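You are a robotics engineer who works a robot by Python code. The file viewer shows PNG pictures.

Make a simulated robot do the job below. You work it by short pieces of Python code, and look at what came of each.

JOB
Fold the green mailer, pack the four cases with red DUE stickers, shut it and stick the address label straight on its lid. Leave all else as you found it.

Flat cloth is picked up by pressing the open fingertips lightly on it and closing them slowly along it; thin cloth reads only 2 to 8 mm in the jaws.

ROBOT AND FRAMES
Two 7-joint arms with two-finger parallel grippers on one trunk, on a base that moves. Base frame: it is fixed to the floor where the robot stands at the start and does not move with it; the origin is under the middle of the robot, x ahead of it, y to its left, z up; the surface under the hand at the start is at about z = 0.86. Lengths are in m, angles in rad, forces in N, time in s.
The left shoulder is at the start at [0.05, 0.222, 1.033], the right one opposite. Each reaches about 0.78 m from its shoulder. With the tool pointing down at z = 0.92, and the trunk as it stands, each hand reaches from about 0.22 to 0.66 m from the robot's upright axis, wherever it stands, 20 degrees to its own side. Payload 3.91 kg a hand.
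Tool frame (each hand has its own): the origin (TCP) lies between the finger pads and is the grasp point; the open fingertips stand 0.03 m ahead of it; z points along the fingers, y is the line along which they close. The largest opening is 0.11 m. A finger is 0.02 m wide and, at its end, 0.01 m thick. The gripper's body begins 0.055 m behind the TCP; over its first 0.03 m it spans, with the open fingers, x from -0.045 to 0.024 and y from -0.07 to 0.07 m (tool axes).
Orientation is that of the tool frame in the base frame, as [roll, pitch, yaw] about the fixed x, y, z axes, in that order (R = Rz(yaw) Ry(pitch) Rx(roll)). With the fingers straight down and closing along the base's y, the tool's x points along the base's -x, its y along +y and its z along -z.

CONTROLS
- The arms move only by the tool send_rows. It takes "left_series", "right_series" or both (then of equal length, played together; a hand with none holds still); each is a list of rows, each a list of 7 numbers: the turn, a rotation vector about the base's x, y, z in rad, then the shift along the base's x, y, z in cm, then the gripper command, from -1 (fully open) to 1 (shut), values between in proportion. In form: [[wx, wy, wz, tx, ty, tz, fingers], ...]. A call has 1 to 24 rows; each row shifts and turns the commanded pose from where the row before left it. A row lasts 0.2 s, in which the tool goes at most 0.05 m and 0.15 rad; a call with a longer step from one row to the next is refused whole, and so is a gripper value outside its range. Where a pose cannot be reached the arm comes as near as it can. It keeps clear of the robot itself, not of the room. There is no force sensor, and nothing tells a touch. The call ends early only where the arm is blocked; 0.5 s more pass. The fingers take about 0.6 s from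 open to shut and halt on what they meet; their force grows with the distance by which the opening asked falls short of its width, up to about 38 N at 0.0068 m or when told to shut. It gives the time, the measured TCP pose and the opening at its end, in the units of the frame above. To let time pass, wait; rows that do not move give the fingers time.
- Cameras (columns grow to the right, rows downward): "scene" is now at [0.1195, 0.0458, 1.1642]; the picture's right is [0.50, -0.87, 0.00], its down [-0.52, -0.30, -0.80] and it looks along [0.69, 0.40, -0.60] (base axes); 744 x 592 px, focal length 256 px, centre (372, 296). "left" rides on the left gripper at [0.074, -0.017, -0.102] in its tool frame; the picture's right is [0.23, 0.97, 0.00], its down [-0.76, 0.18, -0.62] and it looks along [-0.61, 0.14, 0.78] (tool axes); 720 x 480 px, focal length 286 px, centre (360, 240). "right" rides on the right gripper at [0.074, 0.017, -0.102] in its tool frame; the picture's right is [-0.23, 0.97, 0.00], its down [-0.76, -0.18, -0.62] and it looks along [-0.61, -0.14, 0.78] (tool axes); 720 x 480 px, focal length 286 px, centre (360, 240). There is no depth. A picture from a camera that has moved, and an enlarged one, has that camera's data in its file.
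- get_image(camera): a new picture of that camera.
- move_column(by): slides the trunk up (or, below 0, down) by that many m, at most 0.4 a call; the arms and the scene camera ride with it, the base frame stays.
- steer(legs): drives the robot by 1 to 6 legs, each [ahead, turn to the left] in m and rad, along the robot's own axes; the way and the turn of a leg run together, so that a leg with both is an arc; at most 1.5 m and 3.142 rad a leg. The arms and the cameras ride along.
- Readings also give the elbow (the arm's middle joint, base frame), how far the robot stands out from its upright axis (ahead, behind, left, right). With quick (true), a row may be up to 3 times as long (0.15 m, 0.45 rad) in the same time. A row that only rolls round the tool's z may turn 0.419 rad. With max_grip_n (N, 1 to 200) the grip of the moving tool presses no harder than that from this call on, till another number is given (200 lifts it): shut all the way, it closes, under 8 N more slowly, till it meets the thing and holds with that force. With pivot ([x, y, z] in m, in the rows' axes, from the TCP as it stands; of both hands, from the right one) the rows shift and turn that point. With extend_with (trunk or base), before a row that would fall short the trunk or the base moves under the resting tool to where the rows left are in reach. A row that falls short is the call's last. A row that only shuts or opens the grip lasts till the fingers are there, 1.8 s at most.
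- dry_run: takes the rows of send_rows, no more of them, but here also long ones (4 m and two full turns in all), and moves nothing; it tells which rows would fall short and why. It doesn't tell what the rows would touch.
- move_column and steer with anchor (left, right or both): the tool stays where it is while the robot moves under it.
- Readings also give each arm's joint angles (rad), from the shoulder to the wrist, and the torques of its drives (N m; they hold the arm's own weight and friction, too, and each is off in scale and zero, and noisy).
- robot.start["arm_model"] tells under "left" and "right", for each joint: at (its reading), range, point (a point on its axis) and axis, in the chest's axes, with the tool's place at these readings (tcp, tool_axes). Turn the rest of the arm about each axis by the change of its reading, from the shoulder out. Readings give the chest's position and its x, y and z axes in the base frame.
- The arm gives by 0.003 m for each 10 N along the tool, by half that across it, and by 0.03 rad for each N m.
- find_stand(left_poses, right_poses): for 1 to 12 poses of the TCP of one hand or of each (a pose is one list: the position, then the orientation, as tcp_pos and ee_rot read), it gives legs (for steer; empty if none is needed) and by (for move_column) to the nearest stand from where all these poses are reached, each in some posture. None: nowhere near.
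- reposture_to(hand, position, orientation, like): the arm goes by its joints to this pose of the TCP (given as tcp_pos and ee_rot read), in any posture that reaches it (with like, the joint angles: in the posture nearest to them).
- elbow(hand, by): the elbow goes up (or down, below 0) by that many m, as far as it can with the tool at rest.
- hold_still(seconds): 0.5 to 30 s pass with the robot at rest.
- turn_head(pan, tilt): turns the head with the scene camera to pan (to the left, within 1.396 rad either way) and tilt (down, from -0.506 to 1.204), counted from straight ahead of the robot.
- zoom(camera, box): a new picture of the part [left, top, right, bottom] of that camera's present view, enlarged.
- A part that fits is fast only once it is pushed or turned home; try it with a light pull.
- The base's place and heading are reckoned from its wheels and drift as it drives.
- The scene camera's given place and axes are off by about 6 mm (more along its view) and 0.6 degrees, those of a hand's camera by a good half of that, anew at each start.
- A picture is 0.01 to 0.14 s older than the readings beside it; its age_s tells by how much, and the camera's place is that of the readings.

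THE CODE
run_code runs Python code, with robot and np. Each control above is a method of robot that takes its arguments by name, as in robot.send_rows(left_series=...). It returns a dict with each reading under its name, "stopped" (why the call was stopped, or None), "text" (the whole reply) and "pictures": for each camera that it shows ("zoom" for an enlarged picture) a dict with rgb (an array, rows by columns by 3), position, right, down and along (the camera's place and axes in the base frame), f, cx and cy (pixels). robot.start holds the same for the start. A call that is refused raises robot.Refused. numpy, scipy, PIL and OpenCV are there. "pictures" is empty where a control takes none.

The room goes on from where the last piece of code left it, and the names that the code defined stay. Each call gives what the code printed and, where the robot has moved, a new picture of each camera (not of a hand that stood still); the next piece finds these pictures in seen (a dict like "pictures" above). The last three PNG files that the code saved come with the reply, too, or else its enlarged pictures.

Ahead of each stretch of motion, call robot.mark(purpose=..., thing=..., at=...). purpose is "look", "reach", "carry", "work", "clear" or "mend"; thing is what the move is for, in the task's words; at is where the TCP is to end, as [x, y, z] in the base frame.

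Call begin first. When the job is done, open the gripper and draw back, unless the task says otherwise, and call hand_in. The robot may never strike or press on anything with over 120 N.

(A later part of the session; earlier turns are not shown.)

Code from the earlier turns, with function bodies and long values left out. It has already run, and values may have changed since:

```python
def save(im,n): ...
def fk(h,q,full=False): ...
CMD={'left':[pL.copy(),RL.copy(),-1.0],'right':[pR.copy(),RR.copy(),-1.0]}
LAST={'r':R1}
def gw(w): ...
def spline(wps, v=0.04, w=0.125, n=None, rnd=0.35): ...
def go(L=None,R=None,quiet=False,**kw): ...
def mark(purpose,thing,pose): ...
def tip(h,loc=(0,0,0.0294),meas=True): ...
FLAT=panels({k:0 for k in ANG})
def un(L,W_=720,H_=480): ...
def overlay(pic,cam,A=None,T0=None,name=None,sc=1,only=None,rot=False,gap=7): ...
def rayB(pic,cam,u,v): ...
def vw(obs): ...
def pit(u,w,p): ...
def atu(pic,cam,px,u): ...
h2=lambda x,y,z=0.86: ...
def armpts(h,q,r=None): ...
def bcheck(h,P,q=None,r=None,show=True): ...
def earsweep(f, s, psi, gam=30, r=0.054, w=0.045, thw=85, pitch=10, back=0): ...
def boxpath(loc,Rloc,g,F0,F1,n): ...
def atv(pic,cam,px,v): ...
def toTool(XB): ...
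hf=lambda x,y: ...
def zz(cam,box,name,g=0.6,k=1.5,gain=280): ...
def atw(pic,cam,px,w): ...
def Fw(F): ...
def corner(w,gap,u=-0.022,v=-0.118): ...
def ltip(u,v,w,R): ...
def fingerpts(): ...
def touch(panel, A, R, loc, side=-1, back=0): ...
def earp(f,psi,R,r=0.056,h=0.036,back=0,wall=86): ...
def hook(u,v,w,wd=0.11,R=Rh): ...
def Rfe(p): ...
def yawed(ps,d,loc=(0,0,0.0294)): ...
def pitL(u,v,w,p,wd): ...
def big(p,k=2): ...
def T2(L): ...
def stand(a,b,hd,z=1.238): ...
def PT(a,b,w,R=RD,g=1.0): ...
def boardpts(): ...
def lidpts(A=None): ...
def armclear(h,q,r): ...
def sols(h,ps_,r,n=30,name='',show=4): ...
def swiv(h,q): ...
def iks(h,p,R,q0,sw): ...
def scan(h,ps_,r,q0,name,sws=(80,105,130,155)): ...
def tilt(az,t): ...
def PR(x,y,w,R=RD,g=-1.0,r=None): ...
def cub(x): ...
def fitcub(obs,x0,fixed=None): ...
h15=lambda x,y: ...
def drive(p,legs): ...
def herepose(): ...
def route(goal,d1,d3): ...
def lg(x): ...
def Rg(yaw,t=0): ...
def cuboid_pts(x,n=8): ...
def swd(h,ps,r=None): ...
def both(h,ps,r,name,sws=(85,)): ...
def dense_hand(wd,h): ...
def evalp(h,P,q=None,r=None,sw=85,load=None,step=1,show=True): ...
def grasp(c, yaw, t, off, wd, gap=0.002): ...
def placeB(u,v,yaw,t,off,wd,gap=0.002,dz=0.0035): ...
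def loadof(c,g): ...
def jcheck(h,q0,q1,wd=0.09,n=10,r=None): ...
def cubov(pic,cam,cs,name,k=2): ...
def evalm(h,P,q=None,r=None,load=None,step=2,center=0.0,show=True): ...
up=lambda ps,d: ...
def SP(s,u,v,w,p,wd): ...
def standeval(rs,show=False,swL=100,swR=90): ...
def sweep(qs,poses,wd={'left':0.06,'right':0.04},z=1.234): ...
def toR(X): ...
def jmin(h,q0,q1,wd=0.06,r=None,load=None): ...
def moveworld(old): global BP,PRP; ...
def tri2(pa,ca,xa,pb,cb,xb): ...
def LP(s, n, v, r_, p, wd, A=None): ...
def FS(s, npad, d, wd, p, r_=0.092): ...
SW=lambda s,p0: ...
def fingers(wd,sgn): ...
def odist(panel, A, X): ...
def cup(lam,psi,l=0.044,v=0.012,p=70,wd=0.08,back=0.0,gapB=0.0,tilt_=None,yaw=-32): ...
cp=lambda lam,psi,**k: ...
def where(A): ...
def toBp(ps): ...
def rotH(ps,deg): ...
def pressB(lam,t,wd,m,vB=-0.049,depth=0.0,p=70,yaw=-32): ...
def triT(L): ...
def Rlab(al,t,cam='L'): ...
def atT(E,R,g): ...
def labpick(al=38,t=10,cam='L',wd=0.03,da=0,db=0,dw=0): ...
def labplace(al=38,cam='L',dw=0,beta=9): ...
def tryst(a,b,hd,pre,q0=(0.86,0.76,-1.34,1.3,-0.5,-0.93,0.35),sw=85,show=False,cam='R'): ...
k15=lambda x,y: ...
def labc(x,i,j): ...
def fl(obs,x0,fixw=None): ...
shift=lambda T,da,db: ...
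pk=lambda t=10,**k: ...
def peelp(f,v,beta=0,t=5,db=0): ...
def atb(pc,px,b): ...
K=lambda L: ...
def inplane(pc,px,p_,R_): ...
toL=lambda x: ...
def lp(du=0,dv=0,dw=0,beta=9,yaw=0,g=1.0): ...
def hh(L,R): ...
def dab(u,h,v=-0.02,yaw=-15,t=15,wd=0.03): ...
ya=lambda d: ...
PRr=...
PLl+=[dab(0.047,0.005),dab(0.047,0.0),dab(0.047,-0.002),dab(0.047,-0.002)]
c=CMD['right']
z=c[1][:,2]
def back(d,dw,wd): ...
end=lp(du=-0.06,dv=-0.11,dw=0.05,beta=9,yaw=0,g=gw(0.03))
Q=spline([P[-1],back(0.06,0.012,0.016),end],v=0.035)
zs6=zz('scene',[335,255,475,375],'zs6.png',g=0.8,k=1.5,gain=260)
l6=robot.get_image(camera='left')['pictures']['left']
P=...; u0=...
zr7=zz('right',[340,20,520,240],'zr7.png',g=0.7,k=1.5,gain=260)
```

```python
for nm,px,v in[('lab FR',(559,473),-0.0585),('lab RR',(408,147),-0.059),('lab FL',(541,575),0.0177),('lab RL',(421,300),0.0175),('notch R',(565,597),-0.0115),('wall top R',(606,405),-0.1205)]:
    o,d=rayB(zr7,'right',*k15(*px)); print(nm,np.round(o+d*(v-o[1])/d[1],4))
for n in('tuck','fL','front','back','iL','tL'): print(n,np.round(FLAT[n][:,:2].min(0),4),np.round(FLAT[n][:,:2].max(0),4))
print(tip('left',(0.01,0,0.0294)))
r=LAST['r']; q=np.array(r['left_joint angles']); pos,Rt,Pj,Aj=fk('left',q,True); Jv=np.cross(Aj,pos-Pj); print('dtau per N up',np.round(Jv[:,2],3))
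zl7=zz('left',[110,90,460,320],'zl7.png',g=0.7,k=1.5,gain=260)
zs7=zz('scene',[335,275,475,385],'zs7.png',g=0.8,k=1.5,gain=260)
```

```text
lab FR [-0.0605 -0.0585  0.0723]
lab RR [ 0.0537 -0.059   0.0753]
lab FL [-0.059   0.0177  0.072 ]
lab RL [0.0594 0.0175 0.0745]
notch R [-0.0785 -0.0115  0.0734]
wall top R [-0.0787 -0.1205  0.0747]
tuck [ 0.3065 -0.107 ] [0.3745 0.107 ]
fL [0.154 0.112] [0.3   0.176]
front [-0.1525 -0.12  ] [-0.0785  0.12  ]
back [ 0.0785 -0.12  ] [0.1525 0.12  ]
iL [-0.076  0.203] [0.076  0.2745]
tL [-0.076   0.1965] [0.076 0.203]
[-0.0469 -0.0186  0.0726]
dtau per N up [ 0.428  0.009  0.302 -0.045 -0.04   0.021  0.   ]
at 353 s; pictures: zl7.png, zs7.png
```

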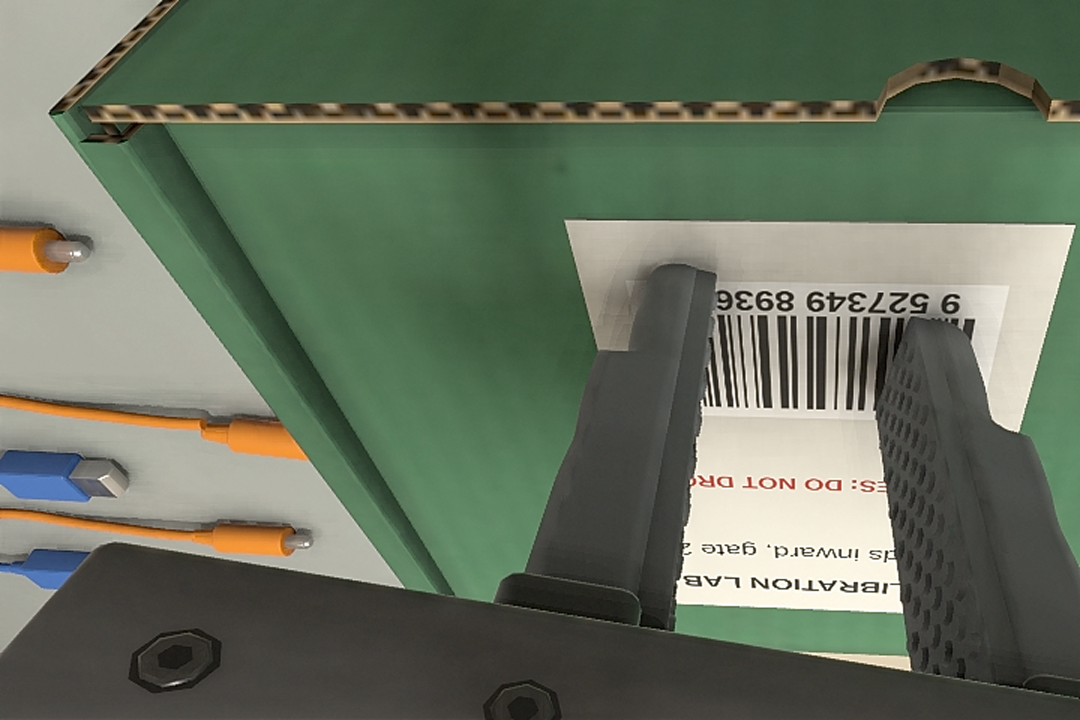

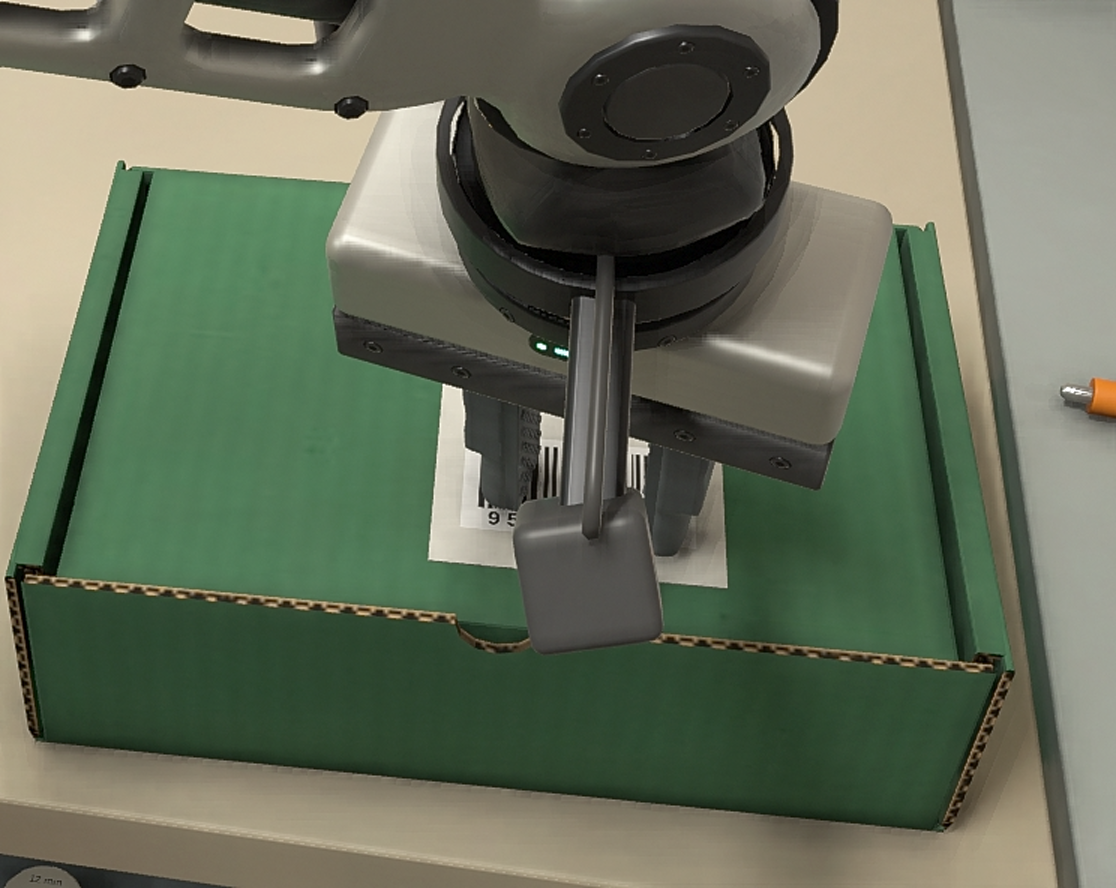

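```python
P=[dab(-0.045,-0.0025),dab(-0.045,-0.004),dab(-0.045,-0.004)]
mark('work','address label',P[-1])
go(P,None); print(tip('left',(0.01,0,0.0294)))
zr8=zz('right',[340,20,520,240],'zr8.png',g=0.7,k=1.5,gain=260)
```

```text
l B [-0.0449 -0.0193  0.1035] err mm [-0.1  0.8  4. ] rot [ 0.006  0.001 -0.   ] w 0.0304 q [ 1.6   0.05 -1.9   1.41  1.41 -1.13  1.1 ] tq [8.59, -0.7, 6.47, -0.23, 0.37, 0.2, 0.01]
r B [-0.1316 -0.1642  0.1446] err mm [-2.2 -0.1  2. ] rot [-0.002  0.002  0.001] w 0.04 q [ 0.39  1.38 -1.22  2.27 -1.35 -0.52  0.84] tq [5.36, 5.54, 4.0, 3.73, -0.36, -0.68, -0.1]
[-0.047  -0.0185  0.0725]
at 354 s; pictures: scene, zr8.png
```

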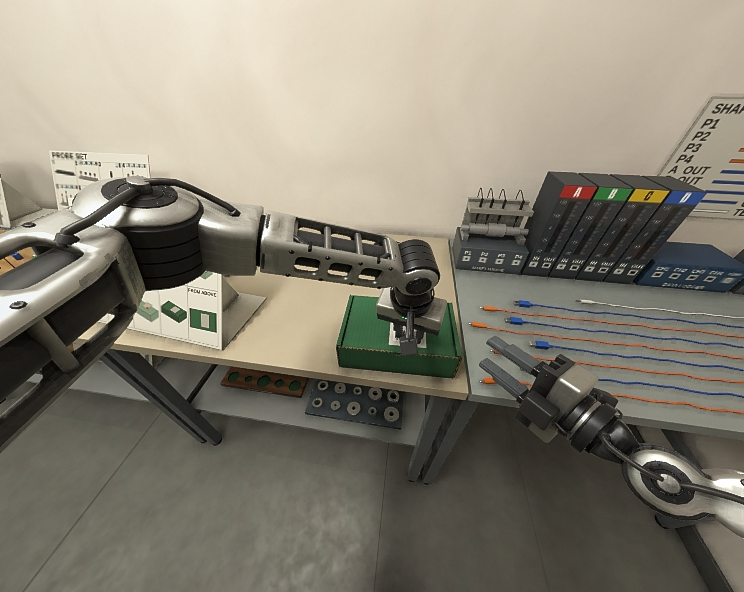

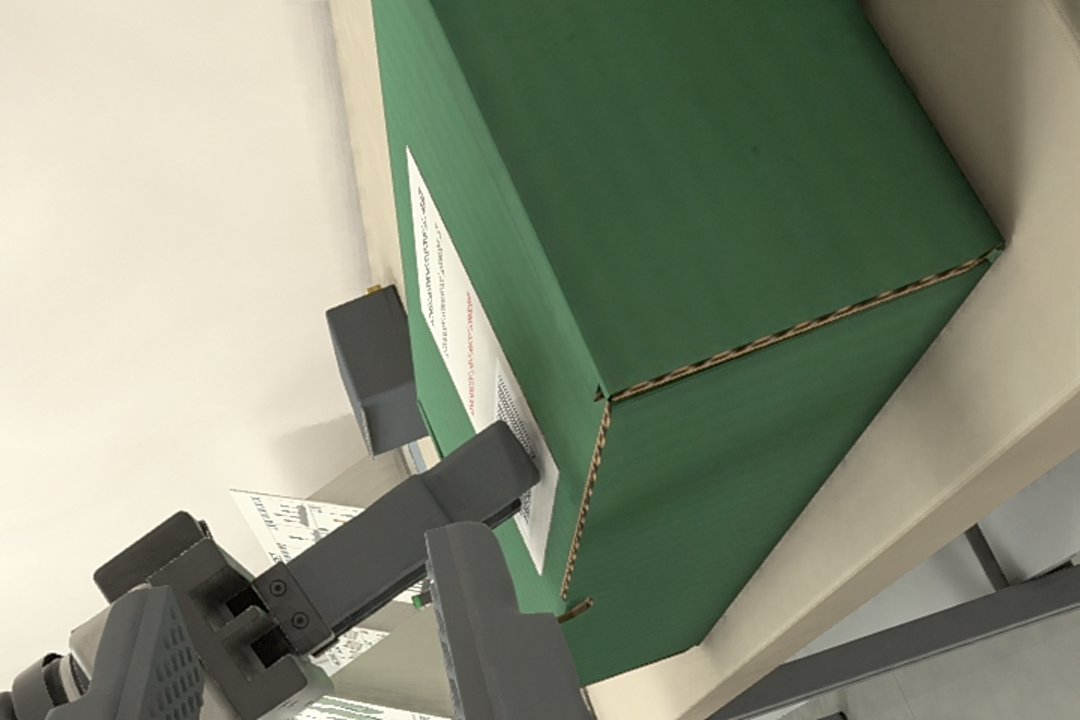

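```python
hc=lambda u:(u+0.045)*0.04
P=[]; u0=-0.045
for u in(-0.022,0.001,0.024):
    P+=[dab(u0,hc(u0)+0.007),dab(u,hc(u)+0.009),dab(u,hc(u)+0.001),dab(u,hc(u)-0.0065),dab(u,hc(u)-0.0065),dab(u,hc(u)-0.0065)]; u0=u
mark('work','address label',P[-1])
go(P,None); print(tip('left',(0.01,0,0.0294)))
zr9=zz('right',[340,20,520,240],'zr9.png',g=0.7,k=1.5,gain=260)
```

```text
l B [ 0.0228 -0.0199  0.1069] err mm [-1.3  0.1  7.2] rot [ 0.006  0.001 -0.   ] w 0.0305 q [ 1.54 -0.05 -1.86  1.02  1.5  -1.13  0.8 ] tq [9.01, -0.14, 5.48, -0.2, 0.16, 0.24, 0.04]
r B [-0.1318 -0.1641  0.1446] err mm [-2.4 -0.   2. ] rot [-0.002  0.002  0.001] w 0.04 q [ 0.39  1.38 -1.22  2.26 -1.36 -0.52  0.85] tq [5.38, 5.98, 4.23, 4.12, -0.25, -0.68, -0.16]
[ 0.0208 -0.0192  0.0759]
at 358 s; pictures: scene, left, zr9.png
```

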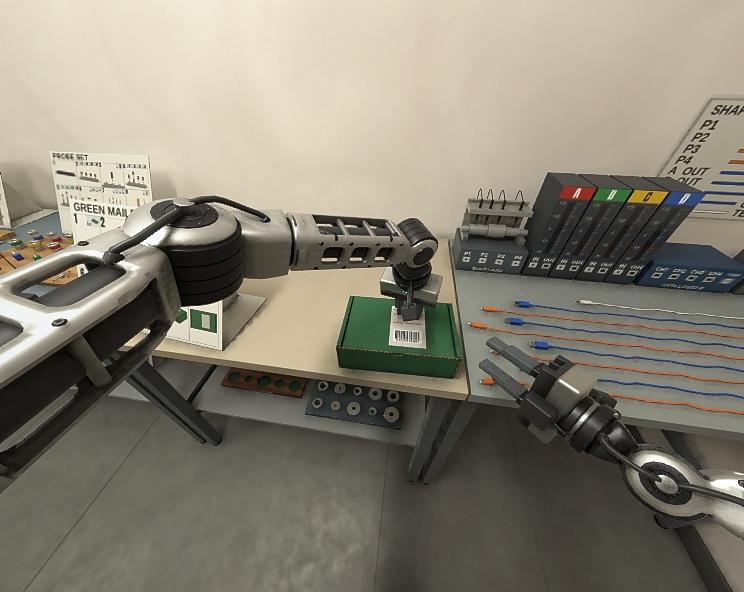

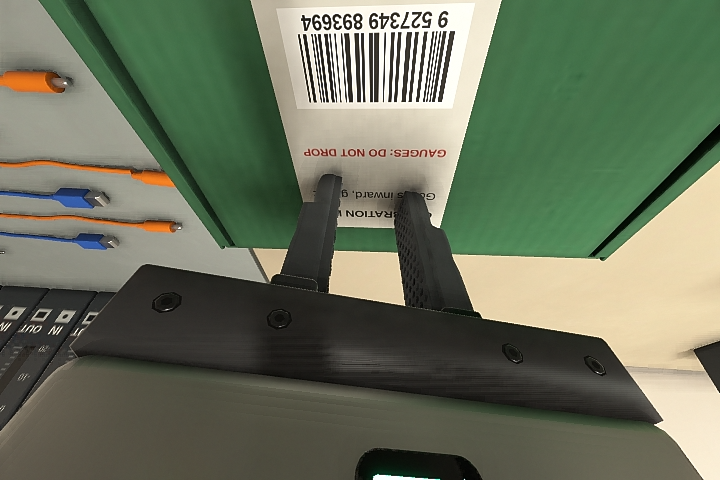

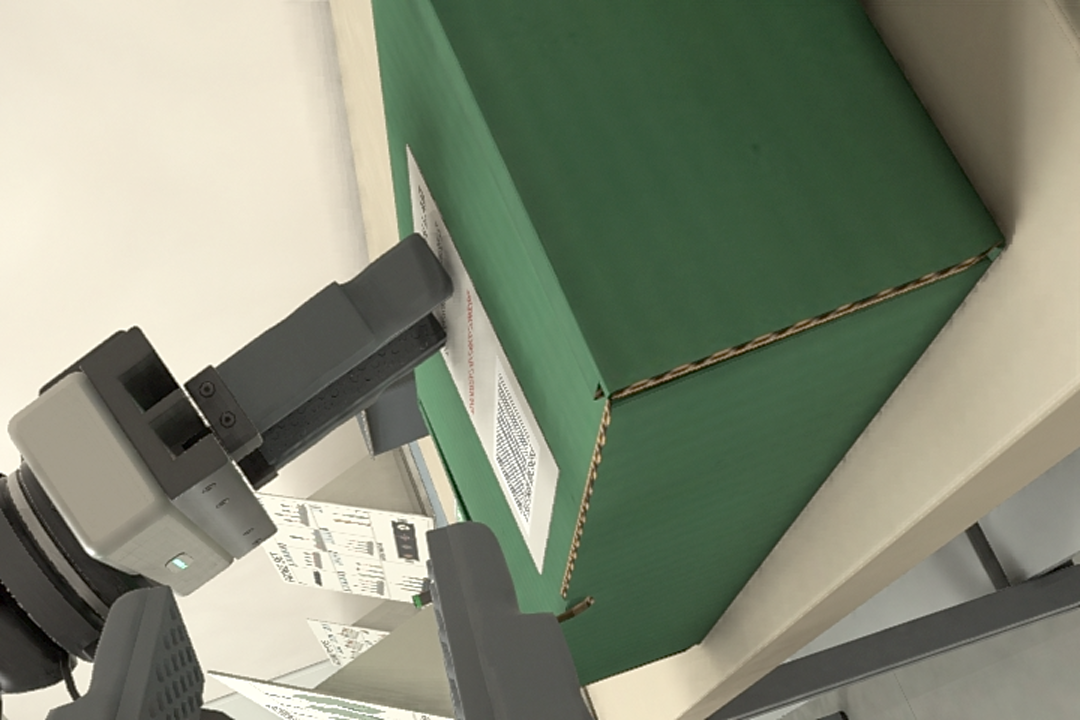

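```python
c=CMD['left']
PL=spline([c,dab(0.024,0.035),dab(-0.09,0.125,v=0.13,yaw=-5,wd=0.11)],v=0.038,rnd=0.3)
cr_=CMD['right']; er=lp(du=-0.06,dv=-0.18,dw=0.09,beta=9,yaw=-8,g=-1.0)
PRr=spline([cr_,er],n=len(PL))
evalm('left',PL,step=1); evalm('right',PRr,step=3); print(min(hh(PL,PRr)),[round(p_[2],2) for p_ in PL])
mark('clear','address label',PL[-1])
go(PL,PRr)
zsF=zz('scene',[325,275,475,395],'zsF.png',g=0.8,k=1.5,gain=260)
zlF=zz('left',[0,0,360,270],'zlF.png',g=0.8,k=1.5,gain=260)
```

```text
0 [0.549 0.011 0.125] [ 1.57 -0.04 -1.84  1.03  1.52 -1.15  0.79] sw 103 m 0.36 e 0.000 | hand brd 0.331 lid 0.019 | arm 0.278 0.179
 1 [0.537 0.025 0.148] [ 1.63  0.03 -1.83  1.16  1.53 -1.18  0.86] sw 104 m 0.43 e 0.000 | hand brd 0.320 lid 0.042 | arm 0.273 0.201
 2 [0.519 0.047 0.162] [ 1.68  0.14 -1.83  1.34  1.52 -1.2   0.95] sw 105 m 0.54 e 0.000 | hand brd 0.302 lid 0.056 | arm 0.268 0.215
 3 [0.499 0.07  0.176] [ 1.73  0.24 -1.83  1.49  1.52 -1.22  1.03] sw 105 m 0.64 e 0.000 | hand brd 0.283 lid 0.070 | arm 0.267 0.229
 4 [0.48  0.094 0.191] [ 1.77  0.34 -1.83  1.63  1.52 -1.24  1.09] sw 105 m 0.73 e 0.000 | hand brd 0.265 lid 0.085 | arm 0.270 0.244
 5 [0.461 0.116 0.205] [ 1.82  0.43 -1.83  1.75  1.53 -1.26  1.14] sw 105 m 0.74 e 0.000 | hand brd 0.251 lid 0.099 | arm 0.275 0.259
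 6 [0.444 0.137 0.218] [ 1.85  0.51 -1.83  1.85  1.54 -1.29  1.17] sw 105 m 0.67 e 0.000 | hand brd 0.235 lid 0.111 | arm 0.282 0.274
 7 [0.429 0.155 0.229] [ 1.89  0.59 -1.82  1.92  1.55 -1.31  1.19] sw 104 m 0.59 e 0.000 | hand brd 0.221 lid 0.123 | arm 0.290 0.287
n 8 min marg 0.36 maxerr 0.000 hand brd 0.221 lid 0.019 arm brd 0.267 lid 0.179
 0 [ 0.403 -0.148  0.147] [ 0.39  1.39 -1.21  2.26 -1.37 -0.52  0.87] sw 105 m 0.26 e 0.000 | hand brd 0.550 lid 0.057 | arm 0.678 0.219
 3 [ 0.403 -0.174  0.163] [ 0.38  1.5  -1.2   2.3  -1.36 -0.57  0.93] sw 110 m 0.22 e 0.000 | hand brd 0.577 lid 0.074 | arm 0.699 0.241
 6 [ 0.404 -0.201  0.179] [ 0.38  1.6  -1.2   2.33 -1.36 -0.61  1.  ] sw 116 m 0.18 e 0.000 | hand brd 0.604 lid 0.095 | arm 0.720 0.262
 7 [ 0.404 -0.208  0.183] [ 0.38  1.63 -1.2   2.34 -1.36 -0.62  1.02] sw 117 m 0.18 e 0.000 | hand brd 0.611 lid 0.101 | arm 0.725 0.268
n 8 min marg 0.18 maxerr 0.000 hand brd 0.550 lid 0.057 arm brd 0.678 lid 0.219
0.101 [np.float64(0.45), np.float64(0.31), np.float64(0.08), np.float64(-0.15), np.float64(-0.39), np.float64(-0.62), np.float64(-0.82), np.float64(-1.0)]
l B [-0.0928  0.1323  0.2292] err mm [-2.9  2.3  0.7] rot [-0.002  0.001 -0.002] w 0.11 q [ 1.88  0.6  -1.82  1.94  1.55 -1.32  1.19] tq [9.35, -1.19, 9.79, -1.57, -0.2, 0.18, 0.02]
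r B [-0.1327 -0.2306  0.183 ] err mm [-1.1  0.2  0.4] rot [-0.002  0.006  0.003] w 0.1099 q [ 0.37  1.64 -1.19  2.35 -1.35 -0.62  1.01] tq [5.13, 6.58, 4.06, 2.59, -0.23, -0.81, -0.18]
at 360 s; pictures: scene, right, left, zsF.png, zlF.png
```

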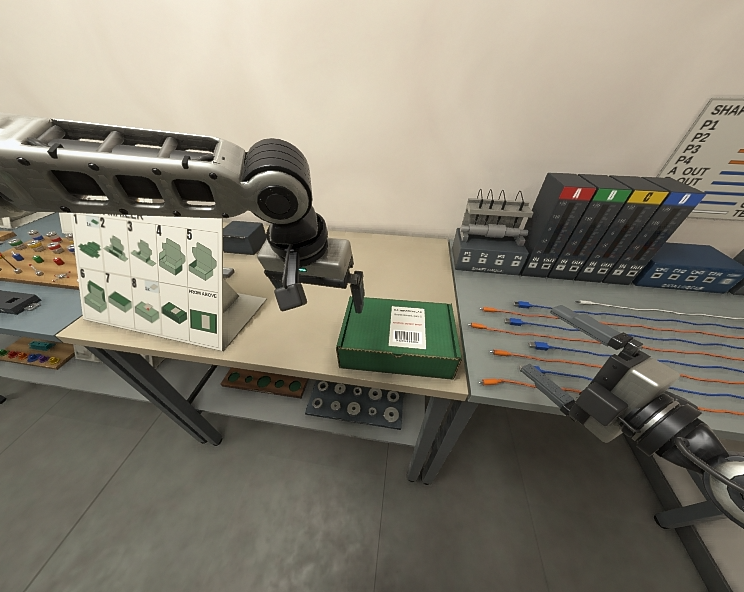

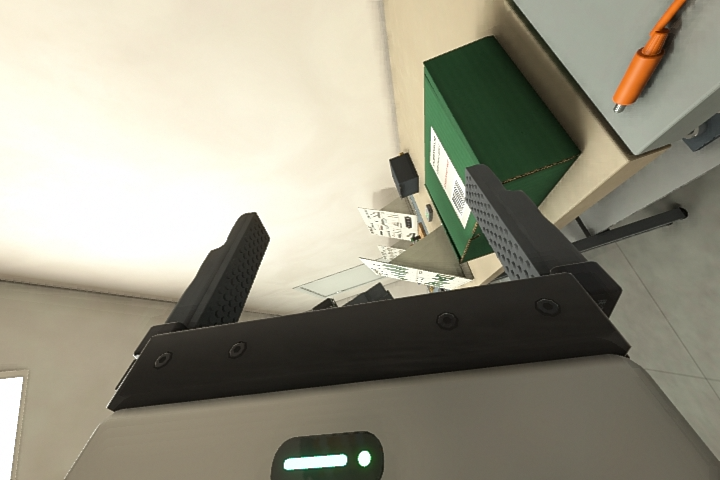

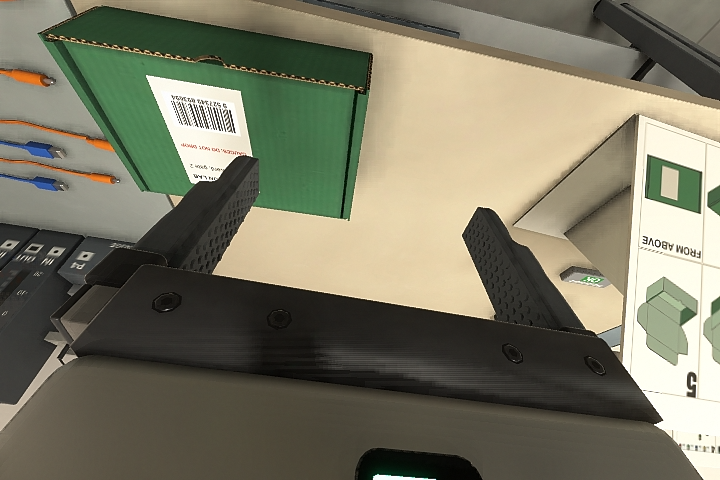

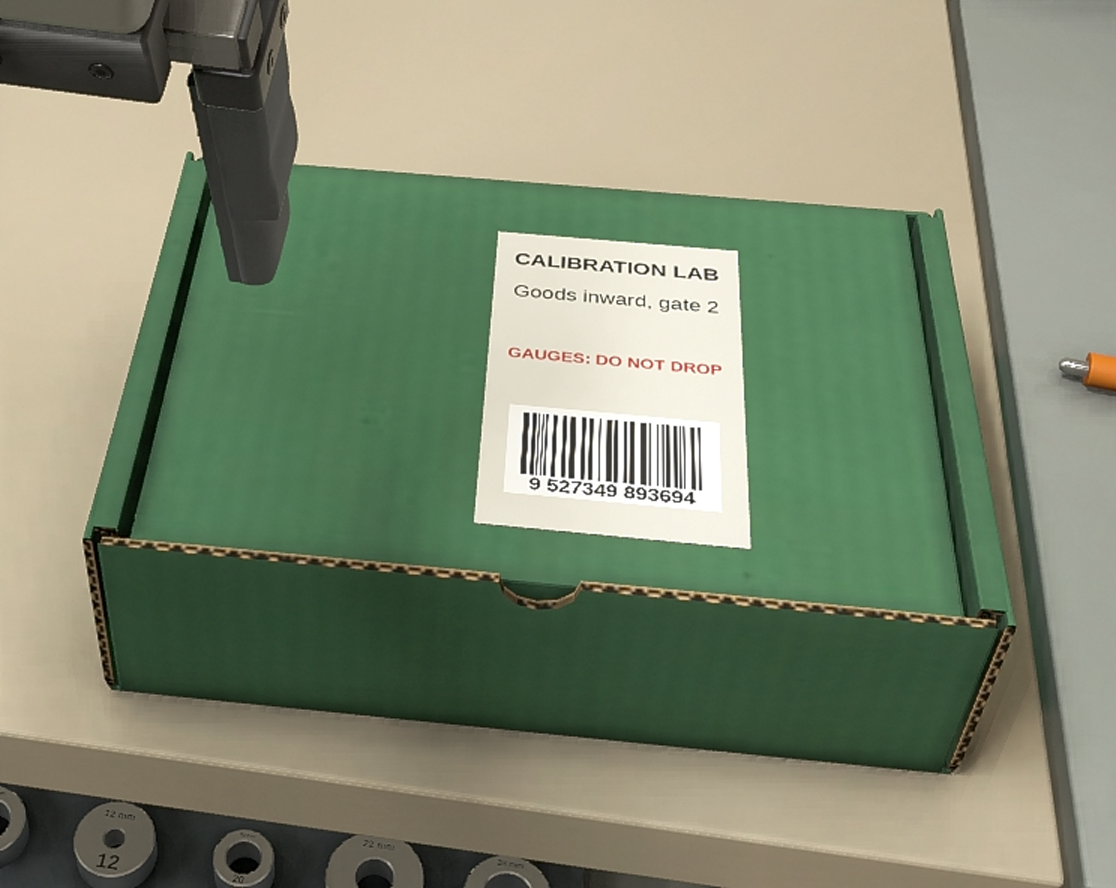

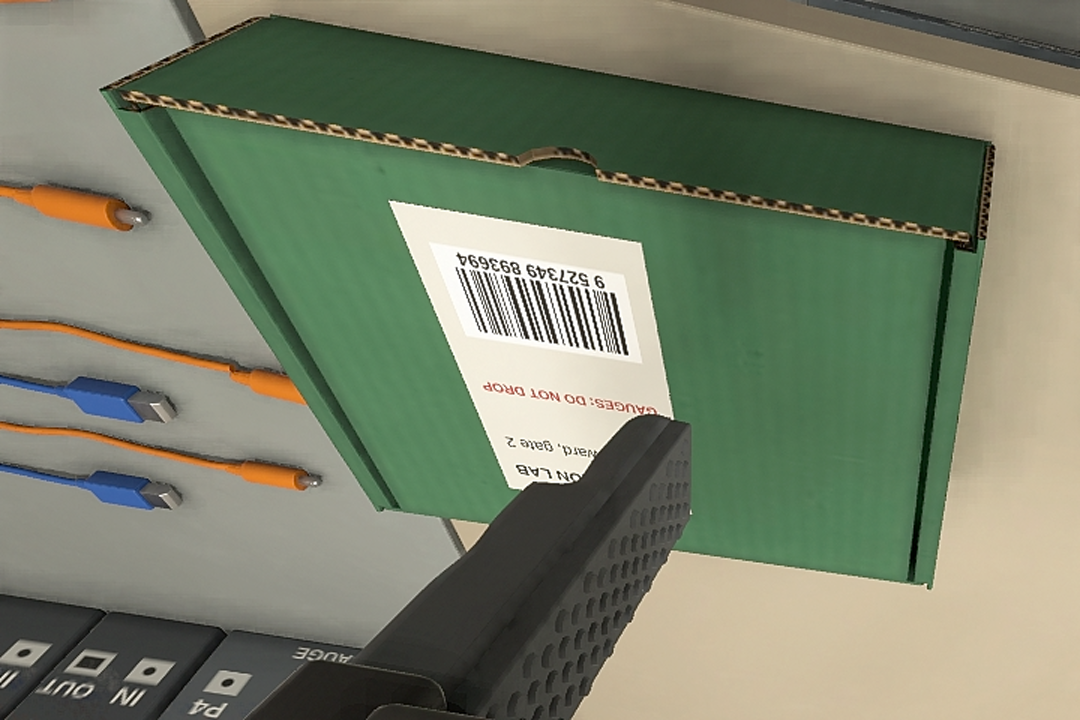

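```python
C={n:atw(zsF,'scene',k15(*px),w) for n,px,w in[('FL',(475,522),0.0728),('FR',(751,549),0.0728),('RL',(498,232),0.0765),('RR',(738,251),0.0765),('bFL',(84,539),0.075),('bFR',(1015,627),0.075),('bRL',(189,153),0.075),('bRR',(940,211),0.075)]}
print({k:np.round(v[:2],4).tolist() for k,v in C.items()})
print('label long edges',ya(C['RL']-C['FL']),ya(C['RR']-C['FR']),'box sides',ya(C['bRL']-C['bFL']),ya(C['bRR']-C['bFR']))
print('label short',ya(C['FL']-C['FR'])-90,ya(C['RL']-C['RR'])-90,'box',ya(C['bFL']-C['bFR'])-90,ya(C['bRL']-C['bRR'])-90)
z1=zz('right',[380,110,500,260],'z1.png',g=0.8,k=1.5,gain=260)
z2=zz('scene',[50,200,290,370],'z2.png',g=0.9,k=1.5,gain=255)
```

```text
{'FL': [-0.0624, 0.0178], 'FR': [-0.0631, -0.0581], 'RL': [0.051, 0.0174], 'RR': [0.0508, -0.0589], 'bFL': [-0.0818, 0.1241], 'bFR': [-0.0825, -0.1257], 'bRL': [0.0794, 0.1232], 'bRR': [0.0786, -0.1256]}
label long edges -0.17401444414739956 -0.3906004928227767 box sides -0.3221729881002648 0.027887830006455606
label short -0.5575230954368067 -0.13402217013764073 box -0.15714564628204641 -0.17299181365862637
at 360 s; pictures: z1.png, z2.png
```

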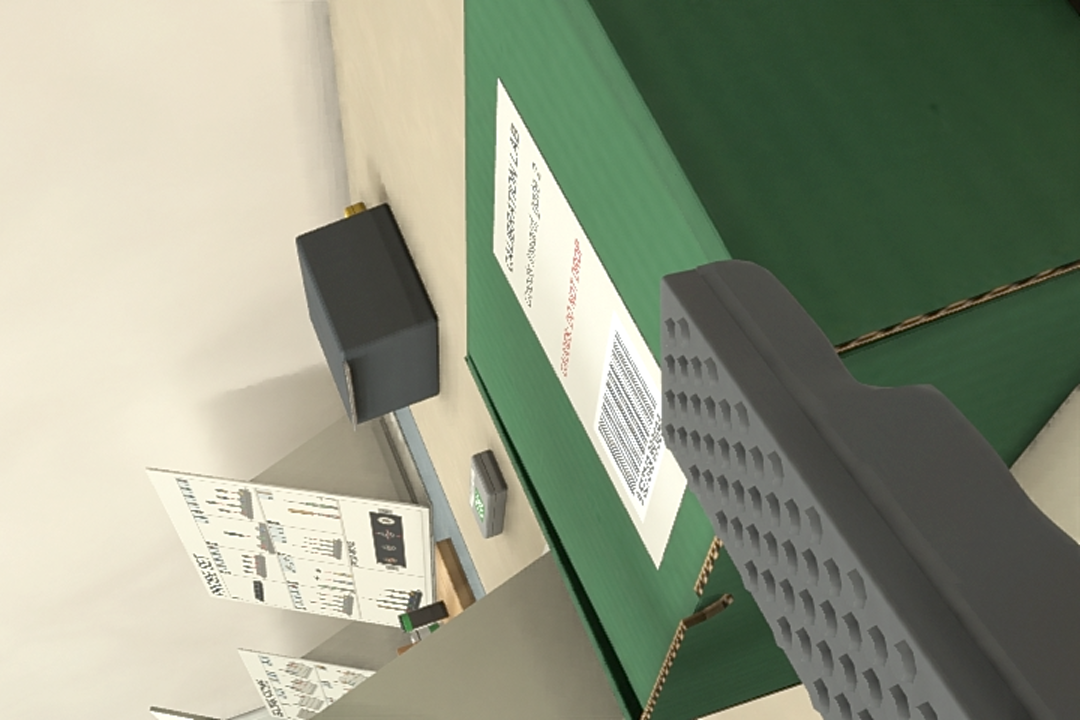

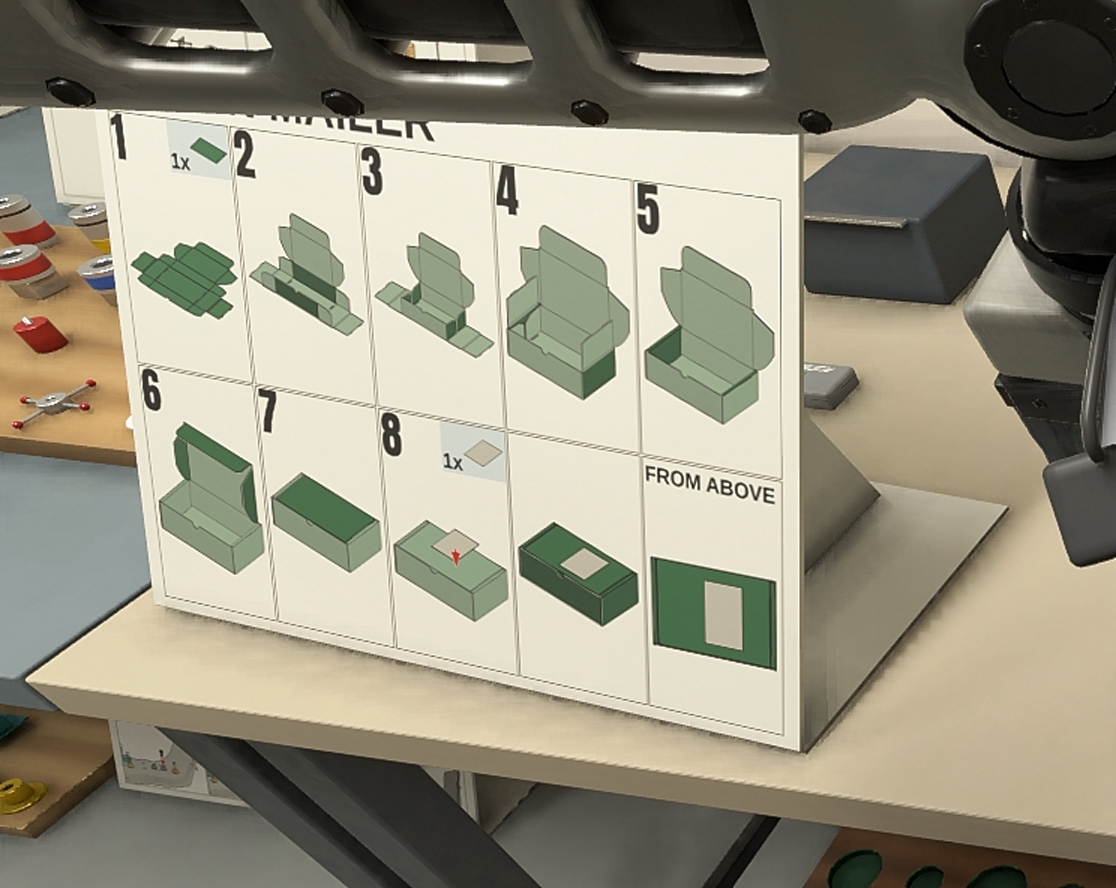

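Request:
hand_in()

```text
Handed in.
```

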